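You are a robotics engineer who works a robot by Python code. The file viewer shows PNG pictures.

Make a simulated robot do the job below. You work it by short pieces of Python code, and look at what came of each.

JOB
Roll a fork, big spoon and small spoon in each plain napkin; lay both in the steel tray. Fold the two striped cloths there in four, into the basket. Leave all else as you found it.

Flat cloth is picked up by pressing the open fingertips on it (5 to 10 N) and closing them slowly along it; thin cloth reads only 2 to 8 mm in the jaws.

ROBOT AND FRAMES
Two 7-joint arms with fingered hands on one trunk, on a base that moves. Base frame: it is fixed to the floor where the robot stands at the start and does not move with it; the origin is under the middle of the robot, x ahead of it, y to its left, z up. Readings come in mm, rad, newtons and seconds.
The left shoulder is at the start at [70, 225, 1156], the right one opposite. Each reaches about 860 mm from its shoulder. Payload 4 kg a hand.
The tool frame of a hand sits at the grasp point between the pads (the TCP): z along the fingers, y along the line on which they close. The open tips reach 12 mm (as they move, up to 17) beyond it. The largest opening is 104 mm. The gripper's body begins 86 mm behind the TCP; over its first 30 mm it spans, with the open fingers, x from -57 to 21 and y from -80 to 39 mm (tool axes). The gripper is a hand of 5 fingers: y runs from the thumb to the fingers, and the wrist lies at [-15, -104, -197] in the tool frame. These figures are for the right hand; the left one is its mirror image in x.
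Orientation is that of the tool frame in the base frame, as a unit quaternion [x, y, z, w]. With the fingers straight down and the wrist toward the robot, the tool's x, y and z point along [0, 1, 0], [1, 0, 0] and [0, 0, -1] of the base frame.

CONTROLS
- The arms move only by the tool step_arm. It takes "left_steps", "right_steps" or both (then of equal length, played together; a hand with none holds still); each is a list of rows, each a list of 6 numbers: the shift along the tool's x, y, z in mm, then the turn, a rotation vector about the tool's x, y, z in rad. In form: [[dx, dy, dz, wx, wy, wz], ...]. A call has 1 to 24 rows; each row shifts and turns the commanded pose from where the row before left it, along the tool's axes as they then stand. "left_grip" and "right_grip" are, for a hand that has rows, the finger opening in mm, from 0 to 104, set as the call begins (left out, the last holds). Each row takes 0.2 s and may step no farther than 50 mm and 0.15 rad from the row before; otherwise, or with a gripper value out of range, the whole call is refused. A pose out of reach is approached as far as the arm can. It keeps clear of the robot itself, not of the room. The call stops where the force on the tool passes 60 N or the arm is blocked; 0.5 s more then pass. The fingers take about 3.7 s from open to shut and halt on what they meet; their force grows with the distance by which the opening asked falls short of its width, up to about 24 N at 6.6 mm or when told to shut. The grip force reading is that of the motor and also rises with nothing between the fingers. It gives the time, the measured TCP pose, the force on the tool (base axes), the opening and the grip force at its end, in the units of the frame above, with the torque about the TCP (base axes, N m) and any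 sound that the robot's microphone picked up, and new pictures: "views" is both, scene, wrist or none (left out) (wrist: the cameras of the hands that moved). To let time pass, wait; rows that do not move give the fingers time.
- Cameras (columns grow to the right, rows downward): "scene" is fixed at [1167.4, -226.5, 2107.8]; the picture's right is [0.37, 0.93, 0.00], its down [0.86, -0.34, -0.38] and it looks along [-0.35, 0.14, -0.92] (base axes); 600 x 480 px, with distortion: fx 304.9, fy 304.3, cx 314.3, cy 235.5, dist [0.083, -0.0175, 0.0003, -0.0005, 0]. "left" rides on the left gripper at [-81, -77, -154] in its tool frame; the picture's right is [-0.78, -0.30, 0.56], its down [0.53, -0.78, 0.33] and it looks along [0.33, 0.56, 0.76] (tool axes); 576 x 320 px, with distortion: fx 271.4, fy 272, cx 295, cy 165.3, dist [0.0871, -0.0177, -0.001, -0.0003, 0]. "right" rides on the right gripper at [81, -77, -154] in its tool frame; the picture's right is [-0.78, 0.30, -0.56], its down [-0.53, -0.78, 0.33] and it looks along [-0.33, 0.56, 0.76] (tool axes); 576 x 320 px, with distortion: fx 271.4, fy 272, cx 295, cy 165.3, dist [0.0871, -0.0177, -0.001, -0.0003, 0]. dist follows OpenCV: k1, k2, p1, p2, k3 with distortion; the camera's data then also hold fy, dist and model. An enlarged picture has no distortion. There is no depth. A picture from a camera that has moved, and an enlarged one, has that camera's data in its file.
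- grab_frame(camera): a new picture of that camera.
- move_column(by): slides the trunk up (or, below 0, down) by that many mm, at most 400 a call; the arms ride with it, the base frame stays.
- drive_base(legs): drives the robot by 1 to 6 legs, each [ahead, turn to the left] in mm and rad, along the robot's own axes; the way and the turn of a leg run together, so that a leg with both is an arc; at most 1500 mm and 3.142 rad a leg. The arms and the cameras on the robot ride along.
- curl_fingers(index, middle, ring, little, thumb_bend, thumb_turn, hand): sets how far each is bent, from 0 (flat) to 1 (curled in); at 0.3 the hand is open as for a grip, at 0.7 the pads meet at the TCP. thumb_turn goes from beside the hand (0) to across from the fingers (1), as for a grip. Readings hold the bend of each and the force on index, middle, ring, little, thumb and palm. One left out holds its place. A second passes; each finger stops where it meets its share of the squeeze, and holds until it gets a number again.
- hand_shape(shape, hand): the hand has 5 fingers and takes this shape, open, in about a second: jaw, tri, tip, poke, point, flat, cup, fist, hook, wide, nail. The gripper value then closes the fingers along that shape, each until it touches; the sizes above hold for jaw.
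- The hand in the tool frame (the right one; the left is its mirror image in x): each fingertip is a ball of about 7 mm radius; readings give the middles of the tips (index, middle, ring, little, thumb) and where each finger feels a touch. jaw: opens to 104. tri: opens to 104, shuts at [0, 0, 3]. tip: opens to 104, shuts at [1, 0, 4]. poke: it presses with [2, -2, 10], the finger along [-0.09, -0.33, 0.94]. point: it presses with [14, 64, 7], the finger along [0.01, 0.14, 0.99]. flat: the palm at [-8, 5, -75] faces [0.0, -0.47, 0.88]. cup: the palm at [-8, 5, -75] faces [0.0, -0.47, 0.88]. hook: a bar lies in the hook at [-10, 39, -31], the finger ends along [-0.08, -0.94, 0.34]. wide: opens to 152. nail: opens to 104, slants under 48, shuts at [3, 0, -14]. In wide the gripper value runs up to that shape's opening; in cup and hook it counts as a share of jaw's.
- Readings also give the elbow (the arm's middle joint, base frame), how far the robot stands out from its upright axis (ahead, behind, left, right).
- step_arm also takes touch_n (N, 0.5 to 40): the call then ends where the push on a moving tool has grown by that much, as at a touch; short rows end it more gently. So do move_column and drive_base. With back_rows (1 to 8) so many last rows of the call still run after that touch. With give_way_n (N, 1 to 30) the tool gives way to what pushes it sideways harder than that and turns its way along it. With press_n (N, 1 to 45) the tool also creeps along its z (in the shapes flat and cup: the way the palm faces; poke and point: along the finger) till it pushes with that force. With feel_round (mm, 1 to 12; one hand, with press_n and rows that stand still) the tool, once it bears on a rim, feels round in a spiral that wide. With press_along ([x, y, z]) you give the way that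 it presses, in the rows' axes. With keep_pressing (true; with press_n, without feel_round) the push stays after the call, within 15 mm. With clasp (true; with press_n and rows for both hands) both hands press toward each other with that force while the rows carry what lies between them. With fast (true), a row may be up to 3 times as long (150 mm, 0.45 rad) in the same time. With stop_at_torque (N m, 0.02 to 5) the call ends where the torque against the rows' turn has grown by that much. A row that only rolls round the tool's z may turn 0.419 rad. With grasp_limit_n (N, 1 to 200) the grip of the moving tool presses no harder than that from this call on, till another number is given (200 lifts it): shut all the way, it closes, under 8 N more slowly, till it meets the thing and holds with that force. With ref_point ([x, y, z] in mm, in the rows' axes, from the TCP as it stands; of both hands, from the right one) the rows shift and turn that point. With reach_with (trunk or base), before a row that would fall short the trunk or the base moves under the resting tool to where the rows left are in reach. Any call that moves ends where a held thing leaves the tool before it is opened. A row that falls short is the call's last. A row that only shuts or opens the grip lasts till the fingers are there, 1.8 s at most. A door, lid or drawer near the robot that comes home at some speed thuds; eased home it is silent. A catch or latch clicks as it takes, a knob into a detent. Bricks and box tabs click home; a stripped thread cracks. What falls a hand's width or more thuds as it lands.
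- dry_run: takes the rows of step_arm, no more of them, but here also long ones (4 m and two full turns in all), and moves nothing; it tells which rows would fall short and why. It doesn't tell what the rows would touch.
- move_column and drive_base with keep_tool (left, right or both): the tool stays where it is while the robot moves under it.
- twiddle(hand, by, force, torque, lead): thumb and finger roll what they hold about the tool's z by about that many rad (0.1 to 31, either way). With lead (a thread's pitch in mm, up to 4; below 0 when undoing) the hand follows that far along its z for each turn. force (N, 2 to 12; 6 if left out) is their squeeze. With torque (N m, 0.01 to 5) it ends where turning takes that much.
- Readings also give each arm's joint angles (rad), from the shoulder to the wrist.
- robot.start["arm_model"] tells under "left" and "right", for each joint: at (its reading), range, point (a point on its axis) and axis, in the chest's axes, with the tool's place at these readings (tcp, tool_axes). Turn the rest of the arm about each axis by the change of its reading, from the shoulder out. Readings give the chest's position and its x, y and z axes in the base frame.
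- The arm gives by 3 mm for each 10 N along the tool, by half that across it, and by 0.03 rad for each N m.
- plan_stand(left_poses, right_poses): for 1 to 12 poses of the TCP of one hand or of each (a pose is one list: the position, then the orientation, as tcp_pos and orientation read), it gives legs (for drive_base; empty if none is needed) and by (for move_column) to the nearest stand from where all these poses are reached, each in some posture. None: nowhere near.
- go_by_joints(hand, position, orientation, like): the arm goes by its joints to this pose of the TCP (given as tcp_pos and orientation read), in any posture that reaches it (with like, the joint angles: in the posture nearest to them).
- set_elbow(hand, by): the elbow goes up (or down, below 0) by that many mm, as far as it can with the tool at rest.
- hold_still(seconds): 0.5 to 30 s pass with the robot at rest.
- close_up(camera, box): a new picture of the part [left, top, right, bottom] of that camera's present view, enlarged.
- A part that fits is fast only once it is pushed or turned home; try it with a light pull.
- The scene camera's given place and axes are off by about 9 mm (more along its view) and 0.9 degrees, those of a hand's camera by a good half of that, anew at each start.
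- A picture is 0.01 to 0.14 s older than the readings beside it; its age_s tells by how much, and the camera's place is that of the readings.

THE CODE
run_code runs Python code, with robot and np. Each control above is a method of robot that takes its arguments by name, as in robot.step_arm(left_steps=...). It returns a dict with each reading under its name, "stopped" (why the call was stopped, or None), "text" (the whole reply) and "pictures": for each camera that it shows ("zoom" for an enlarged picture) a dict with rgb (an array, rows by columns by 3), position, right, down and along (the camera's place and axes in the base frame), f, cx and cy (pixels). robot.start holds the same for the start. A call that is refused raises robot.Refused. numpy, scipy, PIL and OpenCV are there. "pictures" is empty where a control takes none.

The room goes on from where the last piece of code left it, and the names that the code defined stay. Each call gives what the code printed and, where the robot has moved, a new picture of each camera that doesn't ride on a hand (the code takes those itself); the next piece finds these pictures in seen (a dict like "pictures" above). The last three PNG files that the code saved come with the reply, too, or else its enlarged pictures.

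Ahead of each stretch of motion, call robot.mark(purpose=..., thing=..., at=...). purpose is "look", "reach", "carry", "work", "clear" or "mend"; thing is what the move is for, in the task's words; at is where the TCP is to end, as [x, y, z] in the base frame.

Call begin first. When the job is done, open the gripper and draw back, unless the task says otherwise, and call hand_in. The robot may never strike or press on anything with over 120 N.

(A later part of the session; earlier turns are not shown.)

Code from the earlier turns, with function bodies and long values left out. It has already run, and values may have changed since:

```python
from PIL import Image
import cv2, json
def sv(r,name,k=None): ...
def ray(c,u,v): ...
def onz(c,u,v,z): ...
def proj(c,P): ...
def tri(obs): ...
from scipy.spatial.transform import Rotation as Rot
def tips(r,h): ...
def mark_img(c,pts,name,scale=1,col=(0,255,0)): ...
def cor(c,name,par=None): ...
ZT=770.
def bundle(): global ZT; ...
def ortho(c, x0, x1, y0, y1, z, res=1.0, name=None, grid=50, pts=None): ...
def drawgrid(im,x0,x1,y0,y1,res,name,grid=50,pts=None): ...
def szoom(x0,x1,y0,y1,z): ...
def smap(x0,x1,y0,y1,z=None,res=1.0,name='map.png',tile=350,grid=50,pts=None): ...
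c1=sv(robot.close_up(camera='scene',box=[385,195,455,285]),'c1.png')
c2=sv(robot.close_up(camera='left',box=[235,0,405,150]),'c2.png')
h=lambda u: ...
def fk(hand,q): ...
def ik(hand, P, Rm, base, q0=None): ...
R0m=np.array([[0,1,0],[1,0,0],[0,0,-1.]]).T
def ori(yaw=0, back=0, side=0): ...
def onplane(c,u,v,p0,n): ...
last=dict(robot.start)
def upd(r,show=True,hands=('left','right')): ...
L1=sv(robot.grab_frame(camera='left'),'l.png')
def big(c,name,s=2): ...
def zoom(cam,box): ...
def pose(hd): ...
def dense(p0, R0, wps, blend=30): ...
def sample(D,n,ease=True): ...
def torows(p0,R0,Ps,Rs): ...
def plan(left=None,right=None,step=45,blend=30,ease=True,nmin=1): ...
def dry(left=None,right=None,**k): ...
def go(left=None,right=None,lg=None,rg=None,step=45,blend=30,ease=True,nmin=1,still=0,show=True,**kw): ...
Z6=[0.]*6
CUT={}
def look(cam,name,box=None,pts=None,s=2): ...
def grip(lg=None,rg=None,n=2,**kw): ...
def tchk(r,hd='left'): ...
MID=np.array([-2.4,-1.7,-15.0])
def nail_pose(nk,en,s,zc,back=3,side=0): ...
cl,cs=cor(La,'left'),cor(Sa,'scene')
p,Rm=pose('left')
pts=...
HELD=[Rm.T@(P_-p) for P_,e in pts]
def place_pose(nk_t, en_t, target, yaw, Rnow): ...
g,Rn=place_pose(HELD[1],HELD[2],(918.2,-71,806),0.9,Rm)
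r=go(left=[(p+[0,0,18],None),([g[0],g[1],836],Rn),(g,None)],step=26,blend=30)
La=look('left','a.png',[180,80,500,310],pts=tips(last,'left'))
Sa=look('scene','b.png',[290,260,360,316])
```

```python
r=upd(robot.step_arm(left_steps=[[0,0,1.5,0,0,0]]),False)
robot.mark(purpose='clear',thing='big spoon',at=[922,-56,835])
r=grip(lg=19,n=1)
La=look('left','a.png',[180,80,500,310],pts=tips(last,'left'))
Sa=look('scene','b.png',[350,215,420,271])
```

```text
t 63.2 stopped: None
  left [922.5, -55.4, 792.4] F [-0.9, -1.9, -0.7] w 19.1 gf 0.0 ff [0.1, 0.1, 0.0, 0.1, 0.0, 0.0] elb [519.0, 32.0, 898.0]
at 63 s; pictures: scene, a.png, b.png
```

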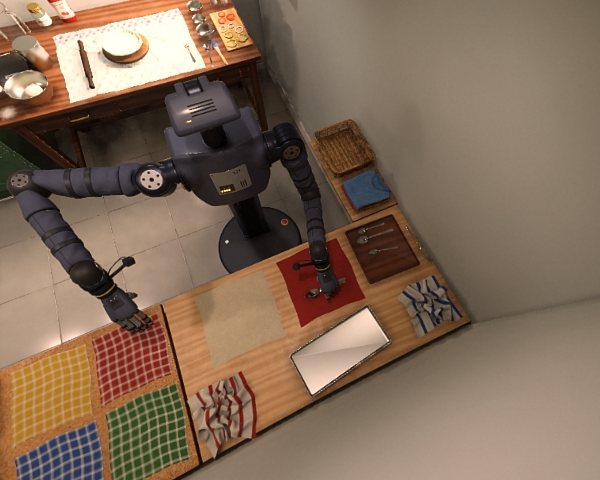

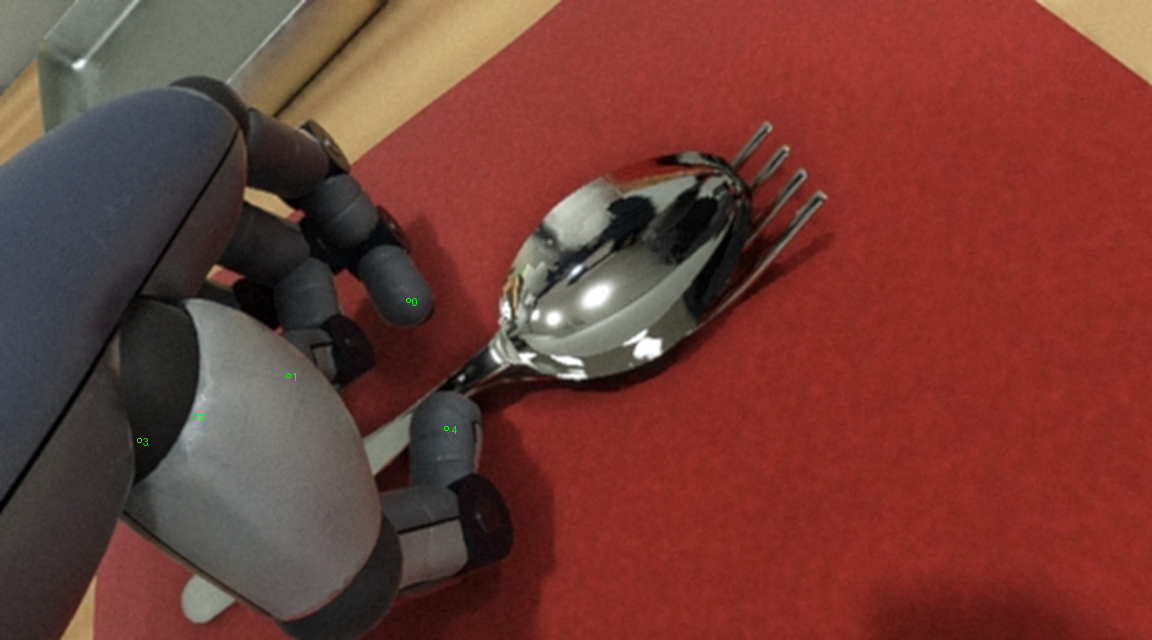

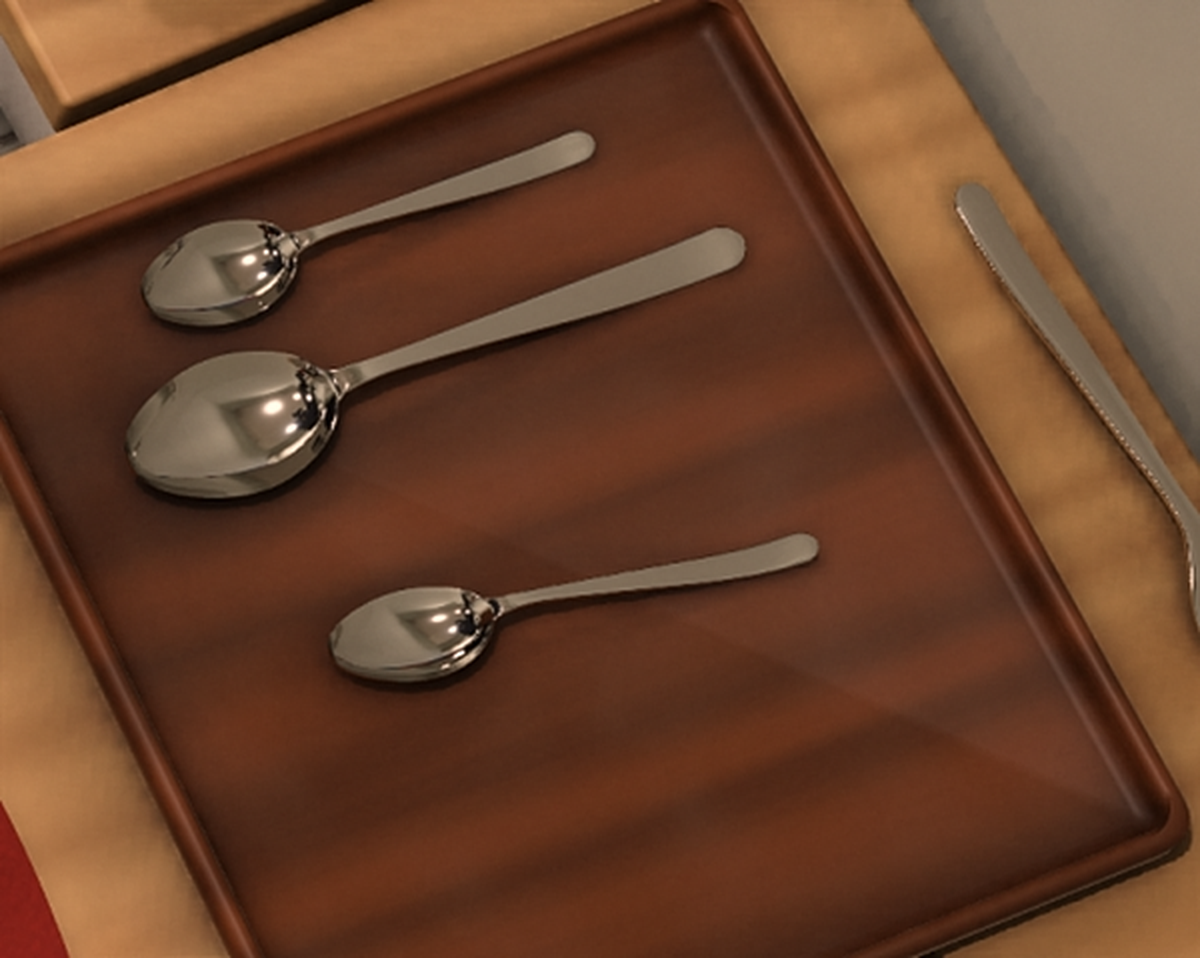

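```python
cs=cor(Sa,'scene')
nk=onz(cs,h(500),h(605),800.2);en=onz(cs,h(818),h(546),788);print(nk,en)
for n,(a_,b_,c_,d_,z) in dict(small1=(303,239,595,142,800.2),big1=(347,378,745,243,803.6)).items():
    CUT[n]=[onz(cs,h(a_),h(b_),z),onz(cs,h(c_),h(d_),788)];print(n,CUT[n])
g,Rm=nail_pose(nk,en,10,799.7);print(g)
robot.mark(purpose='reach',thing='small spoon',at=g.round().tolist())
p,_=pose('left')
r=go(left=[(p+[0,0,45],None),([g[0],g[1],835],Rm),(g,None)],step=42,blend=30)
print(tips(last,'left')[[0,4]])
La=look('left','a.png',[220,110,400,250],pts=np.r_[tips(last,'left'),[nk]])
Sa=look('scene','b.png',[290,260,360,316])
```

```text
[842.24  242.633 800.2  ] [853.848 335.035 788.   ]
small1 [array([727.314, 237.362, 800.2  ]), array([724.566, 330.43 , 788.   ])]
big1 [array([769.852, 230.374, 803.6  ]), array([766.689, 356.174, 788.   ])]
[846.249 254.627 784.81 ]
t 66.3 stopped: None
  left [845.2, 254.3, 784.1] F [-0.1, -1.8, -2.4] w 19.4 gf 0.0 ff [0.0, 0.0, 0.0, 0.0, 0.0, 0.1] elb [440.0, 180.0, 969.0]
[[860.94  249.053 798.506]
 [826.702 252.896 798.547]]
at 66 s; pictures: scene, a.png, b.png
```

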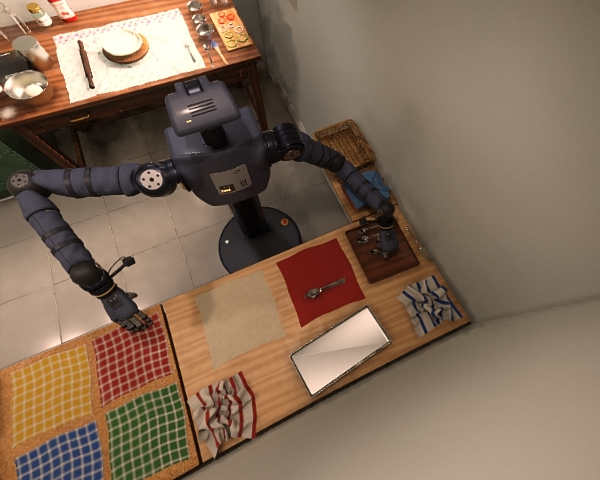

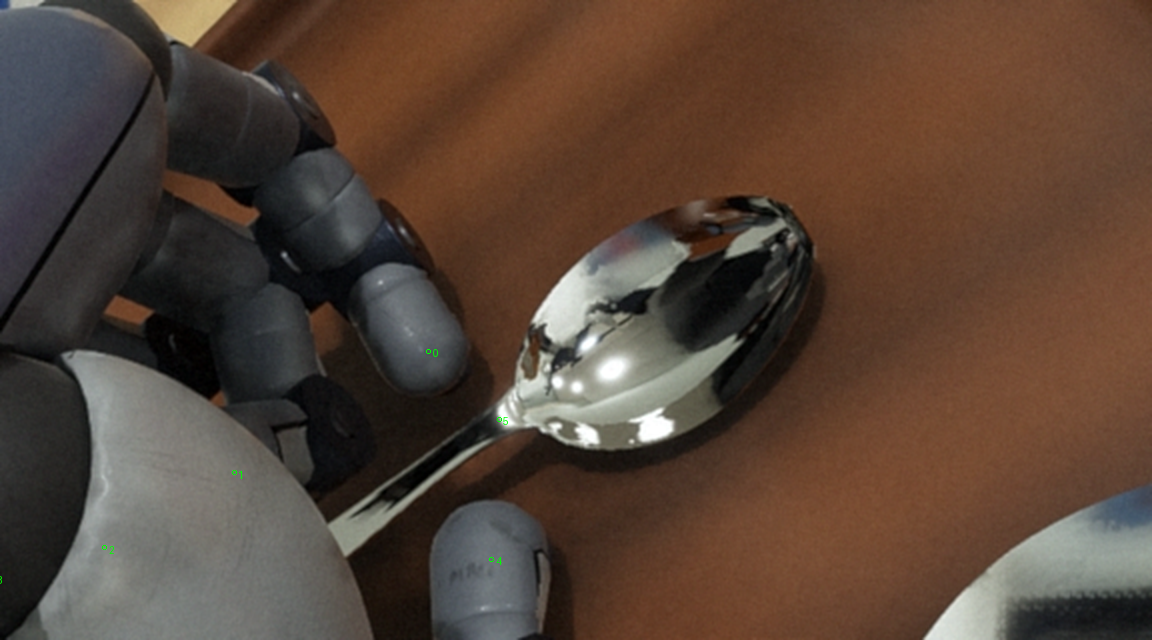

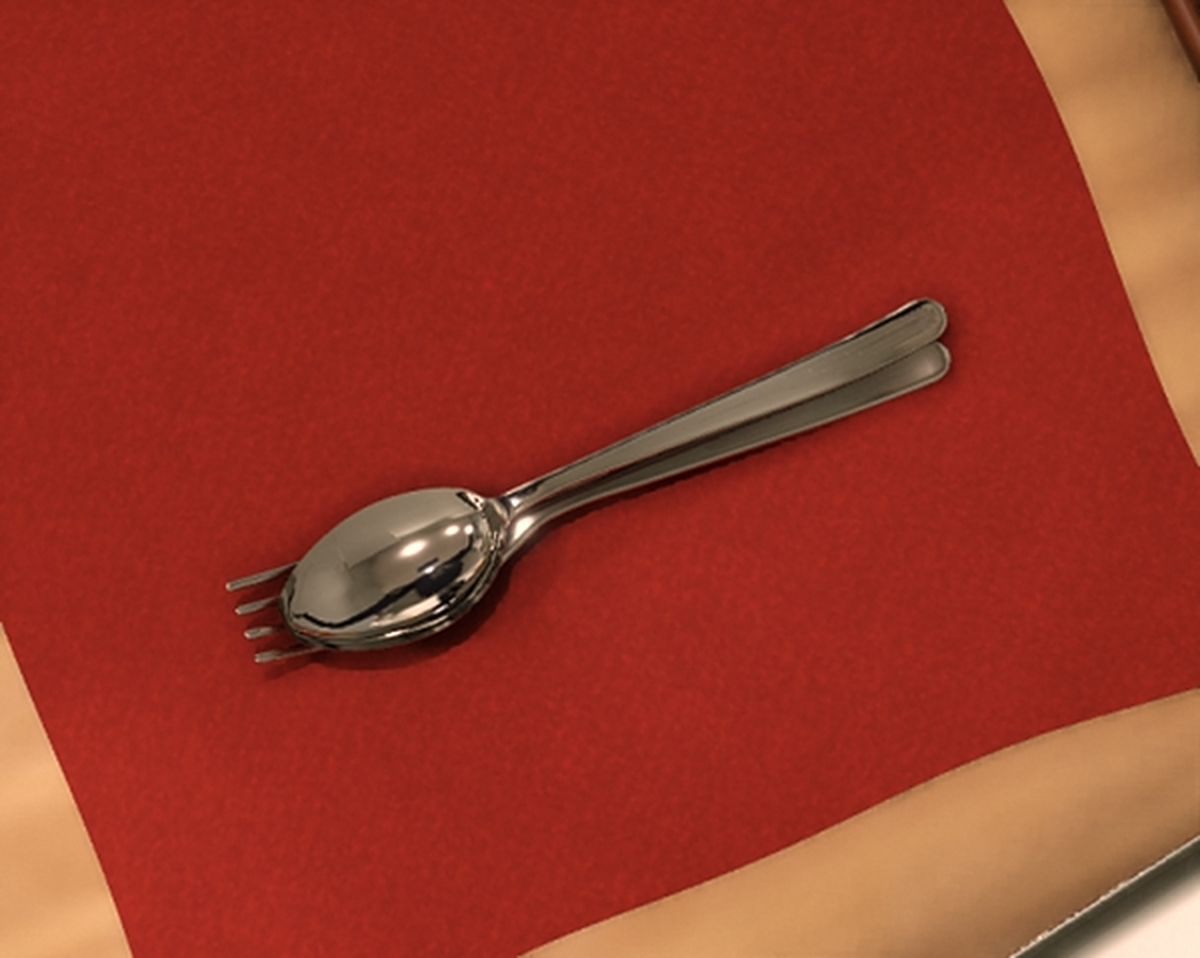

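```python
cs=cor(Sa,'scene')
BN=onz(cs,h(503),h(508),804);BE=onz(cs,h(945),h(312),787);BT=onz(cs,h(282),h(615),805);print(BN,BE,BT)
r=upd(robot.step_arm(left_steps=[[0,0.5,-1.3,0,0,0]]+[Z6]*7,left_grip=0,grasp_limit_n=6),True,['left']);print(r['left_fingertips'],r.get('left_touch'))
if r.get('left_touch') and r['left_touch'][0] and r['left_touch'][4]:
    robot.mark(purpose='carry',thing='small spoon',at=[918,-66,797])
    r=go(left=[(pose('left')[0]+[0,0,32],None)],step=10);print(r['left_fingertips'],r.get('left_touch'))
La=look('left','a.png',[180,80,500,310],pts=tips(last,'left'))
Sa=look('scene','b.png',[350,215,420,271])
```

```text
[916.004 -74.867 804.   ] [905.147  51.774 787.   ] [ 921.957 -135.805  805.   ]
t 68.2 stopped: None
  left [845.4, 254.4, 786.8] F [-0.7, -1.1, 0.9] w 0.0 gf 4.9 ff [5.1, 0.0, 0.1, 0.0, 5.2, 0.0] elb [440.0, 181.0, 970.0]
[[-4.4, 4.5, -14.4], [8.1, -3.8, -54.1], [24.3, -7.8, -61.2], [36.4, -8.6, -67.0], [-3.4, -9.2, -15.3]] [[-4.0, -1.0, -10.6], None, None, None, [-2.7, -4.5, -11.0]]
t 69.5 stopped: None
  left [845.9, 253.8, 817.6] F [-0.5, -1.4, -1.5] w 0.0 gf 4.8 ff [3.8, 0.1, 0.1, 0.0, 6.6, 0.0] elb [439.0, 190.0, 978.0]
[[-4.4, 4.5, -14.4], [8.1, -3.4, -56.6], [25.0, -6.1, -63.5], [36.2, -6.3, -69.4], [-3.4, -9.2, -15.3]] [[-2.5, -1.0, -10.7], None, None, None, [-2.5, -4.4, -9.4]]
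at 70 s; pictures: scene, a.png, b.png
```

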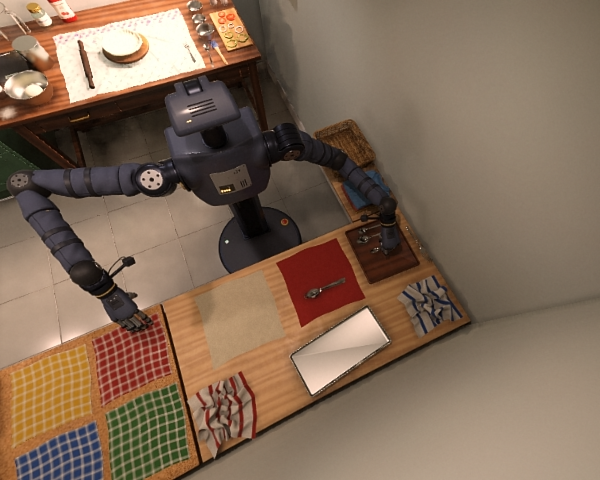

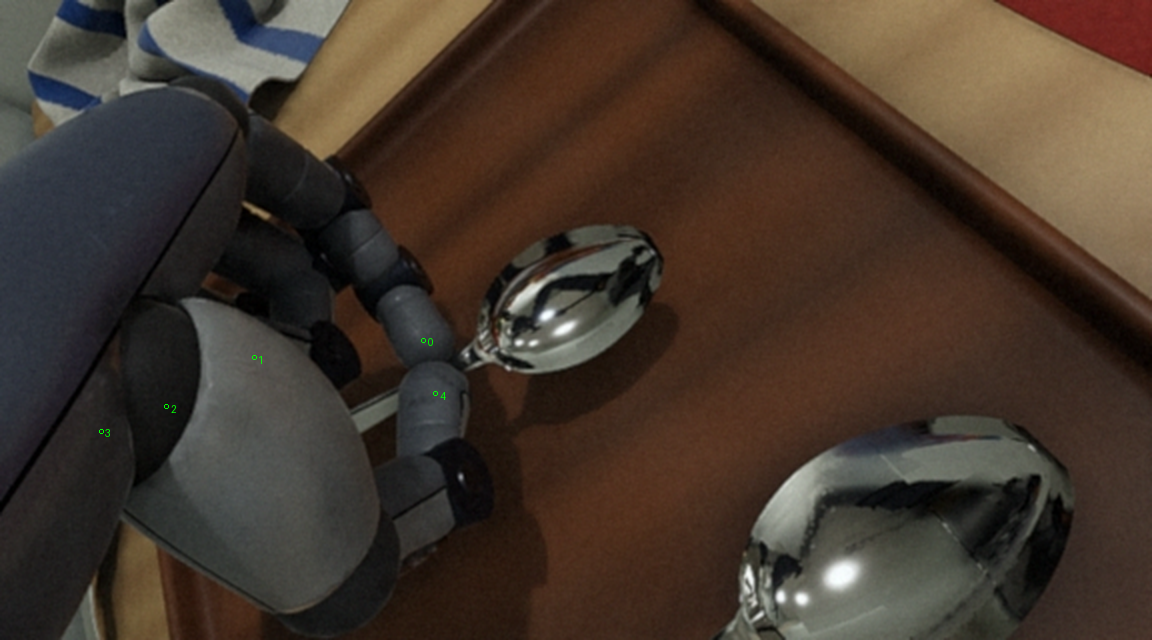

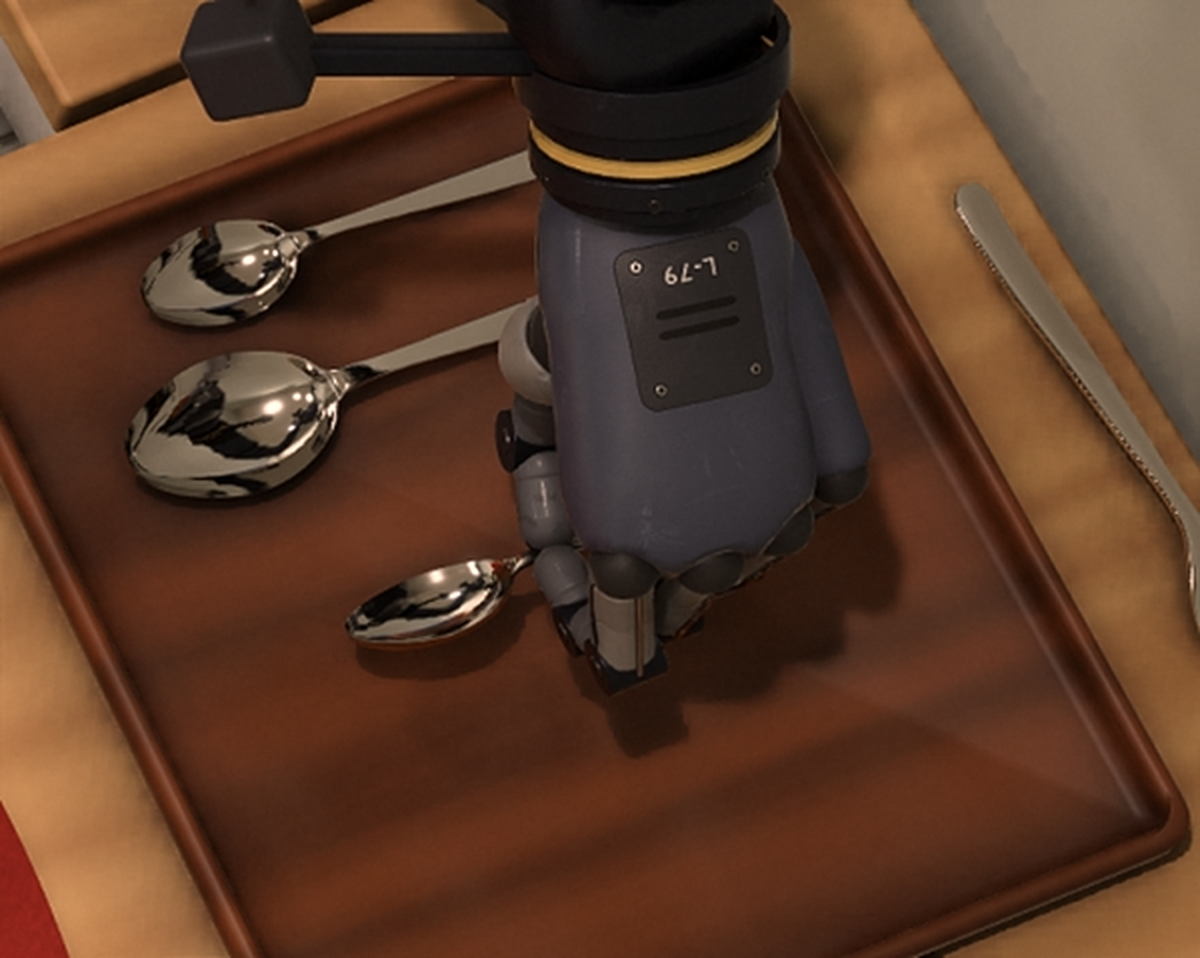

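```python
cl,cs=cor(La,'left'),cor(Sa,'scene')
p,Rm=pose('left')
pts=[tri([(cl,h(a_),h(b_)),(cs,h(c_),h(d_))]) for a_,b_,c_,d_ in [(660,255,347,628),(472,357,522,562)]]
for P_,e in pts: print(P_,e,'tool',Rm.T@(P_-p))
T_,N_=[Rm.T@(P_-p) for P_,e in pts]
# aim: small bowl's middle over the big bowl's middle, handle between the two handles below
bowl_mid=(BN+BT)/2
yawp=3.0
d=np.array([-np.sin(np.radians(yawp)),np.cos(np.radians(yawp)),0])
tgt=bowl_mid+26*d;tgt[2]=815
g,Rn=place_pose(N_,N_+(N_-T_),tgt,yawp,Rm);print(tgt,g,Rot.from_matrix(Rn@R0m.T).as_euler('zyx',degrees=True))
r=go(left=[(p+[0,0,20],None),([g[0],g[1],838],Rn),(g,None)],step=28,blend=30);print(r['left_fingertips'],r.get('left_touch'))
La=look('left','a.png',[180,80,500,310],pts=tips(last,'left'))
Sa=look('scene','b.png',[290,260,360,316])
```

```text
[838.051 196.064 816.632] [0.27235504385831516, 0.2723550438583817] tool [-58.252  -1.245   1.052]
[840.34  242.632 827.783] [0.695420264944497, 0.6954202649444433] tool [-11.758  -3.69  -10.367]
[917.62  -79.372 815.   ] [922.02  -67.697 804.817] [-0.762 -3.092 -0.188]
t 73.1 stopped: None
  left [920.1, -68.2, 803.8] F [-0.2, -1.0, -1.7] w 0.0 gf 5.3 ff [4.2, 0.0, 0.1, 0.1, 7.9, 0.0] elb [523.0, 41.0, 901.0]
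[[-4.9, 4.8, -14.3], [8.1, -3.4, -56.6], [25.0, -6.1, -63.5], [36.2, -6.3, -69.4], [-3.4, -9.2, -15.3]] [[-3.2, -1.4, -10.8], None, None, None, [-3.2, -5.0, -7.9]]
at 73 s; pictures: scene, a.png, b.png
```

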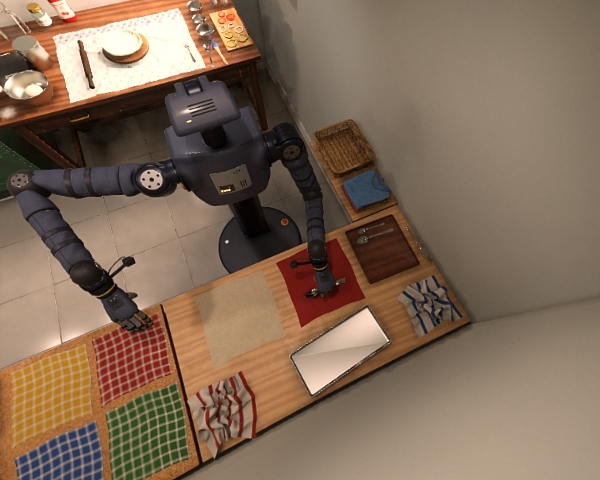

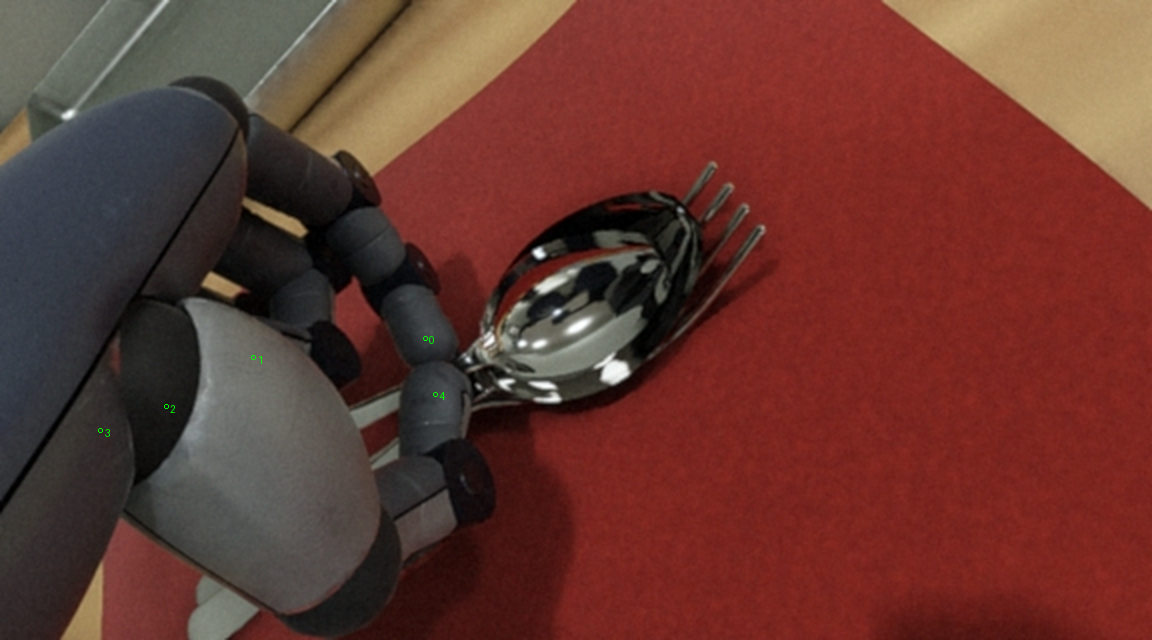

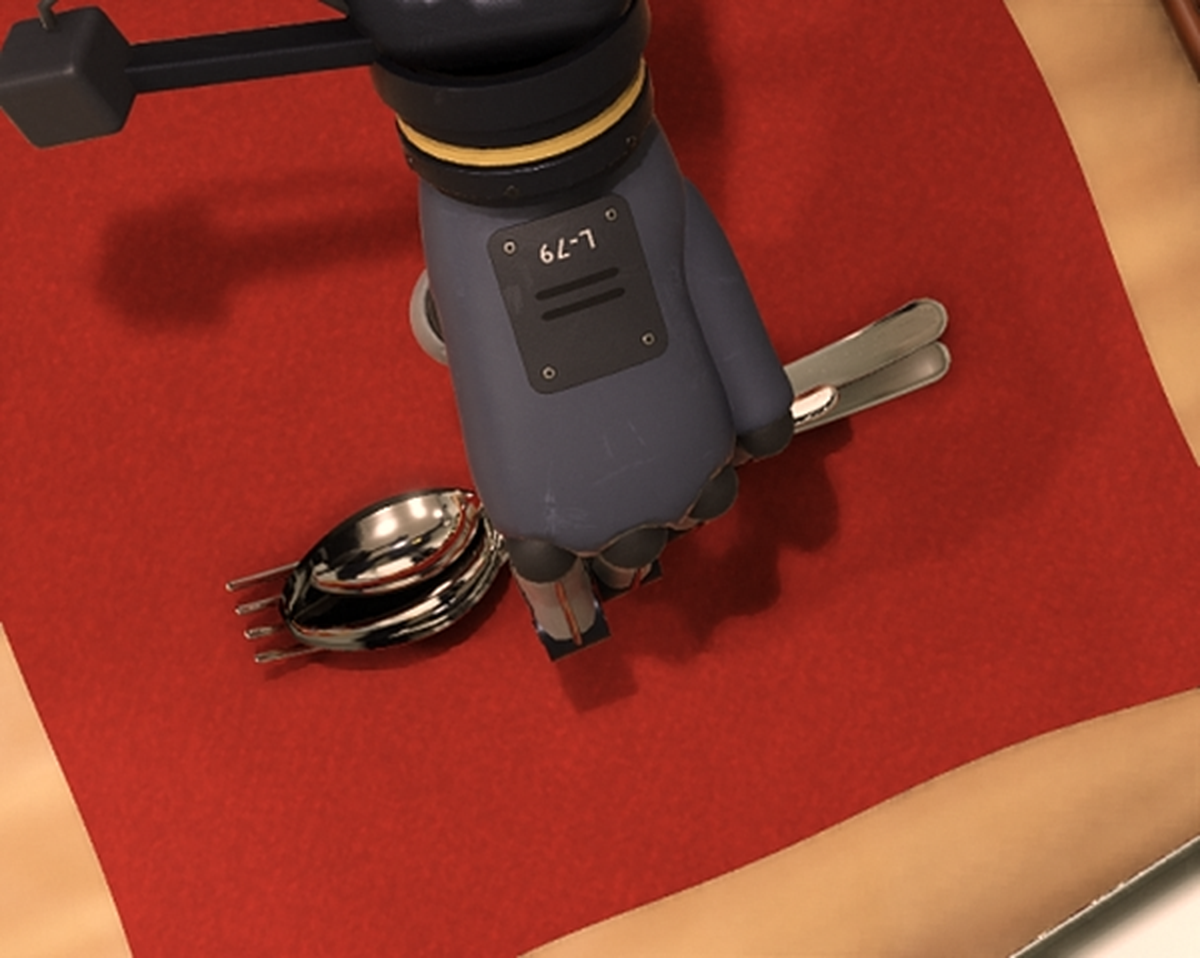

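```python
r=upd(robot.step_arm(left_steps=[[0,1,2,0,0,0],[0,0.5,2,0,0,0]]),False)
robot.mark(purpose='clear',thing='small spoon',at=[921,-68,850])
r=grip(lg=19,n=1)
La=look('left','a.png',[180,80,500,310],pts=tips(last,'left'))
def stretch(c,name,s=2,box=None):
    a=c['rgb'].astype(float).mean(2)
    a=cv2.GaussianBlur(a,(0,0),1.0)
    if box: 
        sub=a[box[1]:box[3],box[0]:box[2]];lo,hi=np.percentile(sub,[2,98])
    else: lo,hi=np.percentile(a,[2,98])
    im=Image.fromarray(np.clip((a-lo)/(hi-lo)*255,0,255).astype(np.uint8));im.resize((im.size[0]*s,im.size[1]*s),Image.LANCZOS).save(name)
W=zoom('scene',[400,230,600,390]);stretch(W,'b.png',2,[350,100,600,400])
stretch(L1,'c.png',2,[0,100,100,200])
```

```text
t 75.3 stopped: None
  left [921.9, -68.0, 799.8] F [-0.6, -1.2, -1.3] w 19.4 gf 0.1 ff [0.0, 0.0, 0.1, 0.0, 0.1, 0.0] elb [524.0, 40.0, 901.0]
at 75 s; pictures: scene, a.png, b.png, c.png
```

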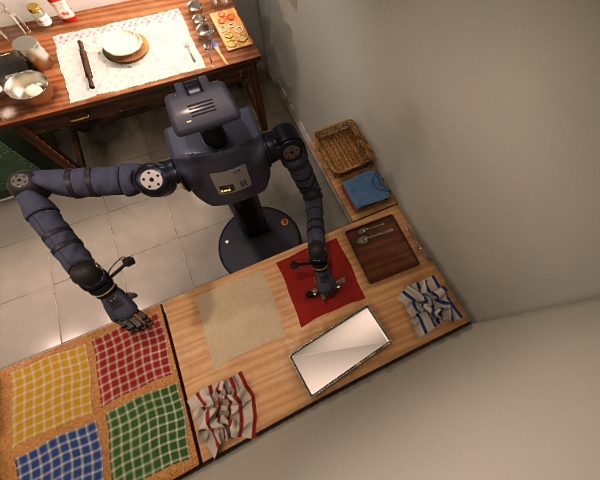

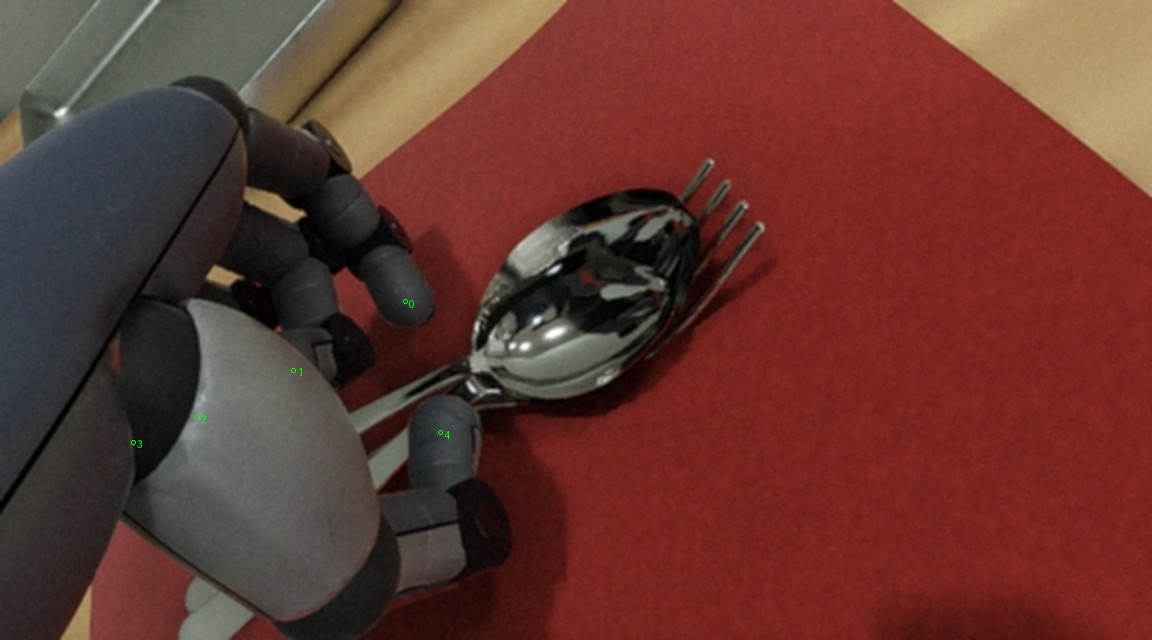

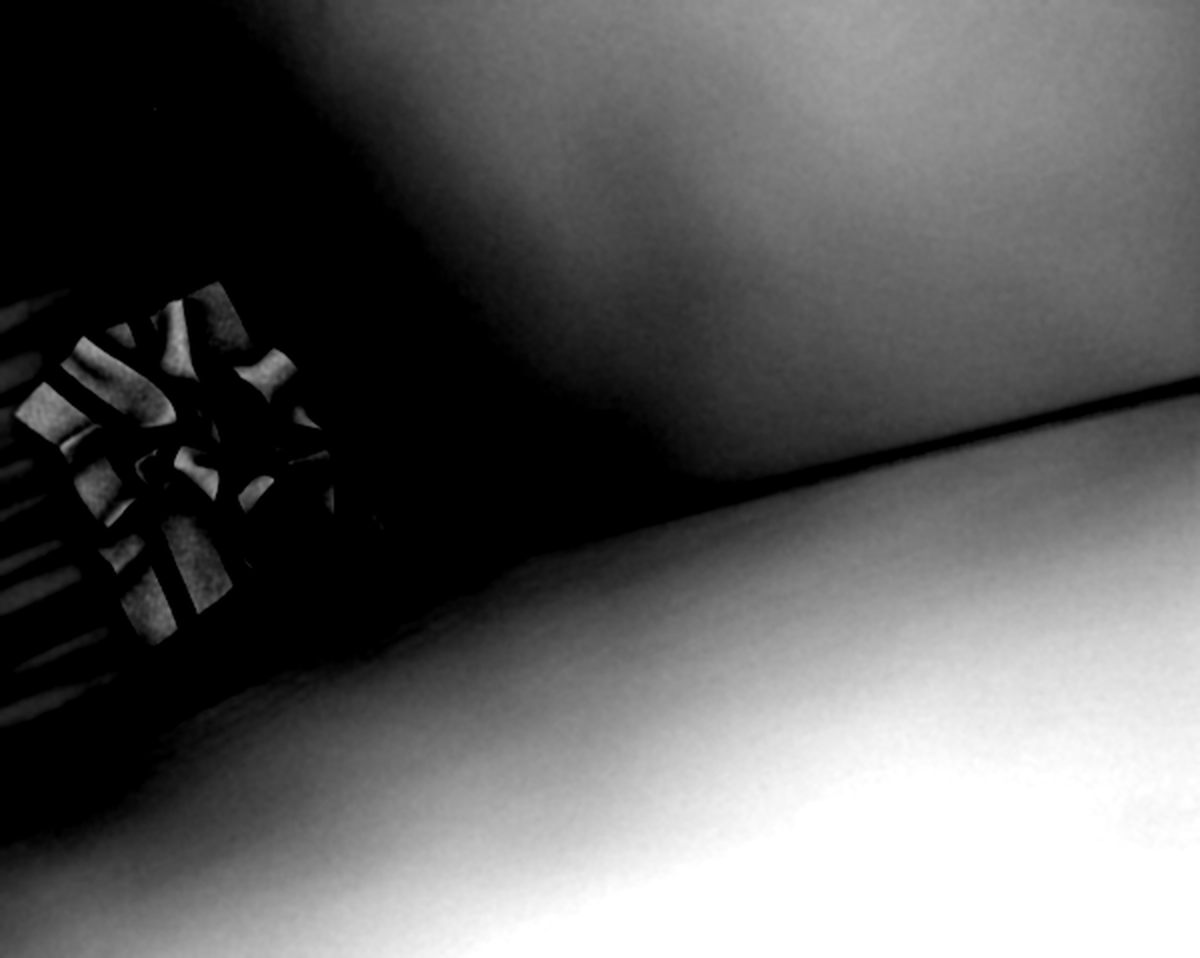

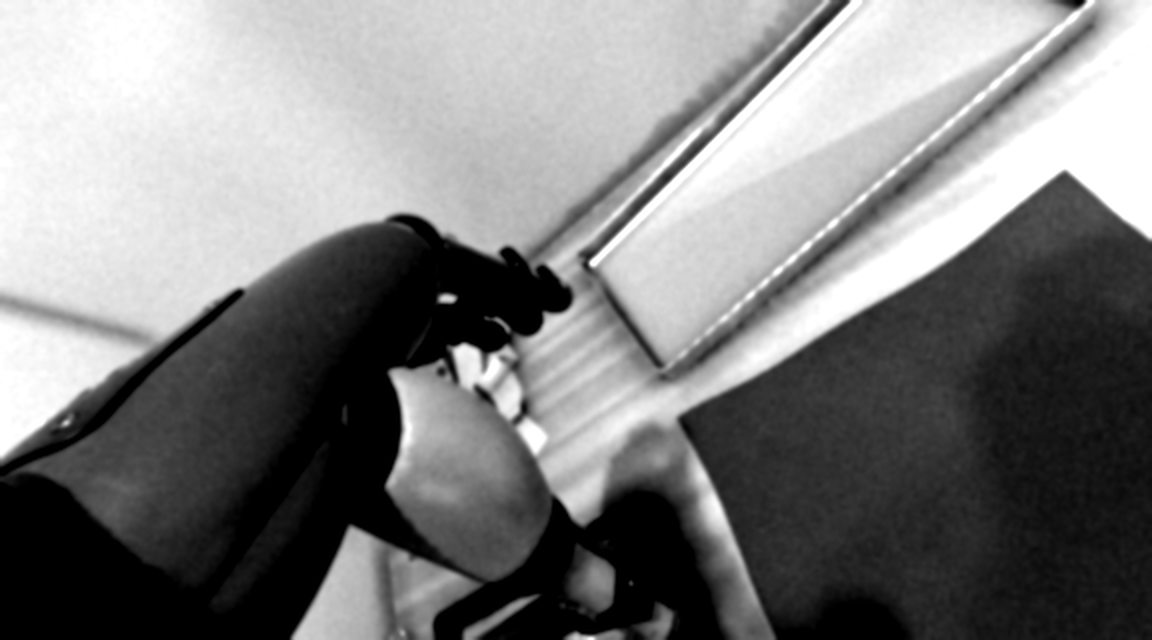

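```python
def vline(obs):
    A=[];b=[]
    for c,u,v in obs:
        o,d=ray(c,u,v);n=np.array([-d[1],d[0]]);n/=np.linalg.norm(n);A.append(n);b.append(n@o[:2])
    x,*_=np.linalg.lstsq(np.array(A),np.array(b),rcond=None);return x,np.array(A)@x-b
print(vline([(cor(W,'scene'),h(1190),h(386)),(cor(W,'scene'),h(800),h(478)),(cor(L1,'left'),h(10),h(301)),(cor(L1,'left'),h(140),h(337)),(cor(c2,'left'),h(5),h(92)),(cor(c2,'left'),h(80),h(157))]))
C1=cor(c1,'scene');C2=cor(c2,'left')
print('counter left edge',[onz(C1,h(u),h(v),ZT).round() for u,v in [(360,103),(580,465),(735,705),(888,955)]])
print('corner',onz(C2,h(104),h(160),ZT))
print('wall fork tine L',tri([(C1,h(734),h(688)),(C2,h(185),h(378))]))
print('wall fork tine R',tri([(C1,h(694),h(709)),(C2,h(216),h(353))]))
print('wall fork neck',tri([(C1,h(603),h(540)),(C2,h(250),h(474))]))
print('wall fork end',onz(C1,h(463),h(328),ZT+2.5))
print('rim',[onz(C1,h(u),h(v),793).round() for u,v in [(325,212),(460,455),(600,715)]])
M=smap(740,1010,360,480,z=790,res=.3,name='map.png',grid=10)
```

```text
(array([1264.555,  489.903]), array([-0.707, -1.481,  2.772,  0.855, -0.684, -1.399]))
counter left edge [array([652., 433., 781.]), array([847., 443., 781.]), array([968., 454., 781.]), array([1086.,  460.,  781.])]
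corner [1241.915  474.867  781.306]
wall fork tine L (array([964.549, 446.918, 800.726]), [0.02584581913071656, 0.02584581913075285])
wall fork tine R (array([966.539, 427.041, 798.342]), [0.5880958763757097, 0.5880958763758304])
wall fork neck (array([883.977, 431.757, 791.325]), [0.5732897493090685, 0.5732897493088541])
wall fork end [770.969 423.878 783.806]
rim [array([701., 387., 793.]), array([828., 390., 793.]), array([954., 392., 793.])]
at 75 s; pictures: map.png
```

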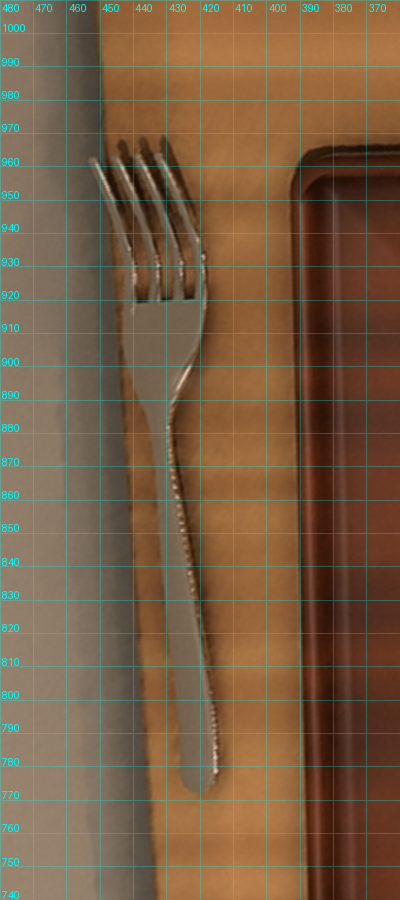

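```python
# hand camera in the tool frame
p,Rm=pose('left')
def tool_pt(box,u,v,xt,cache={}):
    k=tuple(box)
    if k not in cache: cache[k]=cor(zoom('left',box),'left')
    o,d=ray(cache[k],h(u),h(v));o=Rm.T@(o-p);d=Rm.T@d
    return (o+d*(xt-o[0])/d[0]).round(1)
b1=[220,110,400,250];b2=[220,100,480,280];b3=[180,80,500,310]
print('nail19 DIP',tool_pt(b1,405,238,-11),'PIP',tool_pt(b1,298,105,-12),'thumb IP',tool_pt(b3,487,515,-10))
print('tri15 DIP',tool_pt(b2,380,258,-15),'PIP',tool_pt(b2,298,172,-17),'thumb IP',tool_pt(b2,408,500,-9))
print('tri shut DIP',tool_pt(b2,390,290,-15),'PIP',tool_pt(b2,310,205,-17),'thumb IP',tool_pt(b2,402,472,-9))
print('knuckle',tool_pt(b2,110,85,-10))
```

```text
nail19 DIP [-11.   29.4 -23.1] PIP [-12.   44.8 -42.2] thumb IP [-10.  -40.  -22.7]
tri15 DIP [-15.   24.3  -6.7] PIP [-17.   33.2 -31.1] thumb IP [ -9.  -25.3 -17.3]
tri shut DIP [-15.   16.2  -7.7] PIP [-17.   25.4 -30.9] thumb IP [ -9.  -20.1 -16. ]
knuckle [-10.   38.4 -67.9]
at 75 s; pictures: 152_zoom.png, 153_zoom.png, 154_zoom.png
```

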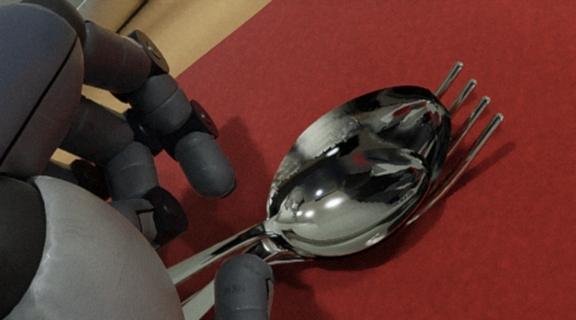

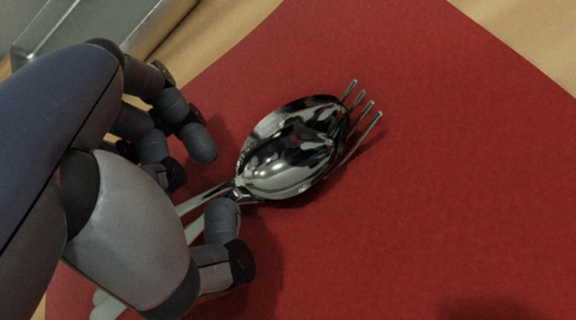

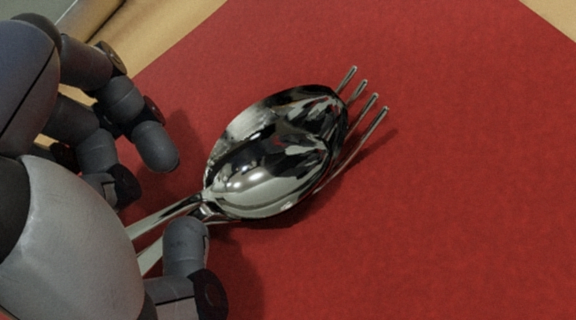

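```python
Rd=ori(88,-10,-20);IT=np.array([0.2,57.5,3.1])
def tip_pose(P,Rm=Rd,T=IT): return np.array(P,float)-Rm@T
print(tip_pose((911,432.5,794)),tip_pose((911,432.5,794))+Rd@np.array([.5,-56,3]))
p,_=pose('left')
hov=tip_pose((911,430,830))
way=[(p+[0,0,65],None),(tip_pose((905,400,875)),Rd),(hov,None)]
dry(left=way+[(tip_pose((911,432,794)),None),(tip_pose((1018,405,794)),None)])
Rg=ori(84,3,-10);g=np.array([981,407,793])-Rg@MID
dry(left=way+[(g,Rg)])
Sa=look('scene','b.png',[395,255,470,345])
```

```text
[904.774 376.595 806.32 ] [900.048 321.056 812.51 ]
20 rows; every row is in reach
left fingertips at the last pose, as now bent (base frame): [[1011.0, 369.0, 820.0], [988.0, 354.0, 850.0], [968.0, 355.0, 854.0], [956.0, 354.0, 856.0], [1006.0, 334.0, 826.0]]
19 rows; every row is in reach
left fingertips at the last pose, as now bent (base frame): [[982.0, 426.0, 796.0], [964.0, 405.0, 825.0], [945.0, 404.0, 832.0], [933.0, 403.0, 836.0], [978.0, 391.0, 795.0]]
at 75 s; pictures: scene, b.png
```

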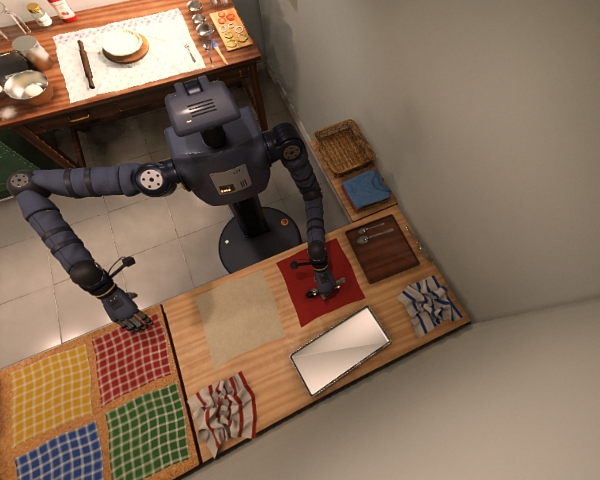

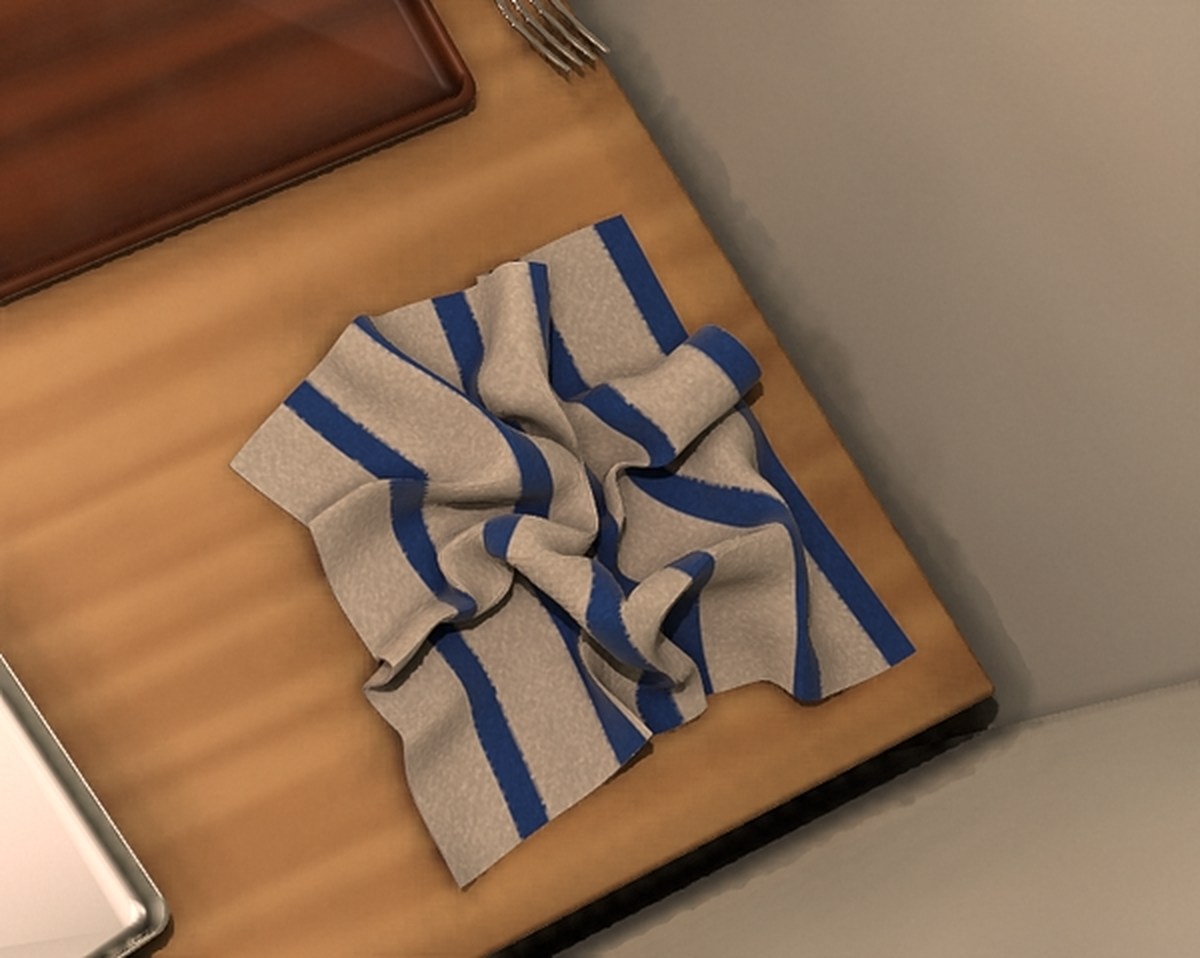

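```python
robot.mark(purpose='reach',thing='fork by the wall',at=tip_pose((911,432,794)).round().tolist())
r=go(left=[(p+[0,0,65],None),(tip_pose((905,400,875)),Rd),(tip_pose((911,430,818)),None)],lg=100,step=42,blend=40)
print(r['left_fingertips'],tips(last,'left'))
La=look('left','a.png',pts=np.r_[tips(last,'left'),[[911,432.5,786.5],[884,431.7,791.3]]])
Sa=look('scene','b.png',[380,205,470,285],pts=tips(last,'left'))
```

```text
t 79.0 stopped: None
  left [904.1, 373.7, 832.5] F [-1.2, -1.3, -1.2] w 90.2 gf 0.0 ff [0.1, 0.0, 0.0, 0.1, 0.0, 0.0] elb [588.0, 110.0, 949.0]
[[0.4, 55.9, 3.0], [8.3, -2.3, -46.7], [25.0, -7.1, -55.7], [35.9, -7.9, -61.7], [0.3, -56.3, 2.3]] [[909.682 428.122 820.625]
 [880.592 380.129 873.257]
 [861.495 377.522 876.637]
 [849.196 378.136 878.586]
 [899.585 317.946 839.293]]
at 80 s; pictures: scene, a.png, b.png
```

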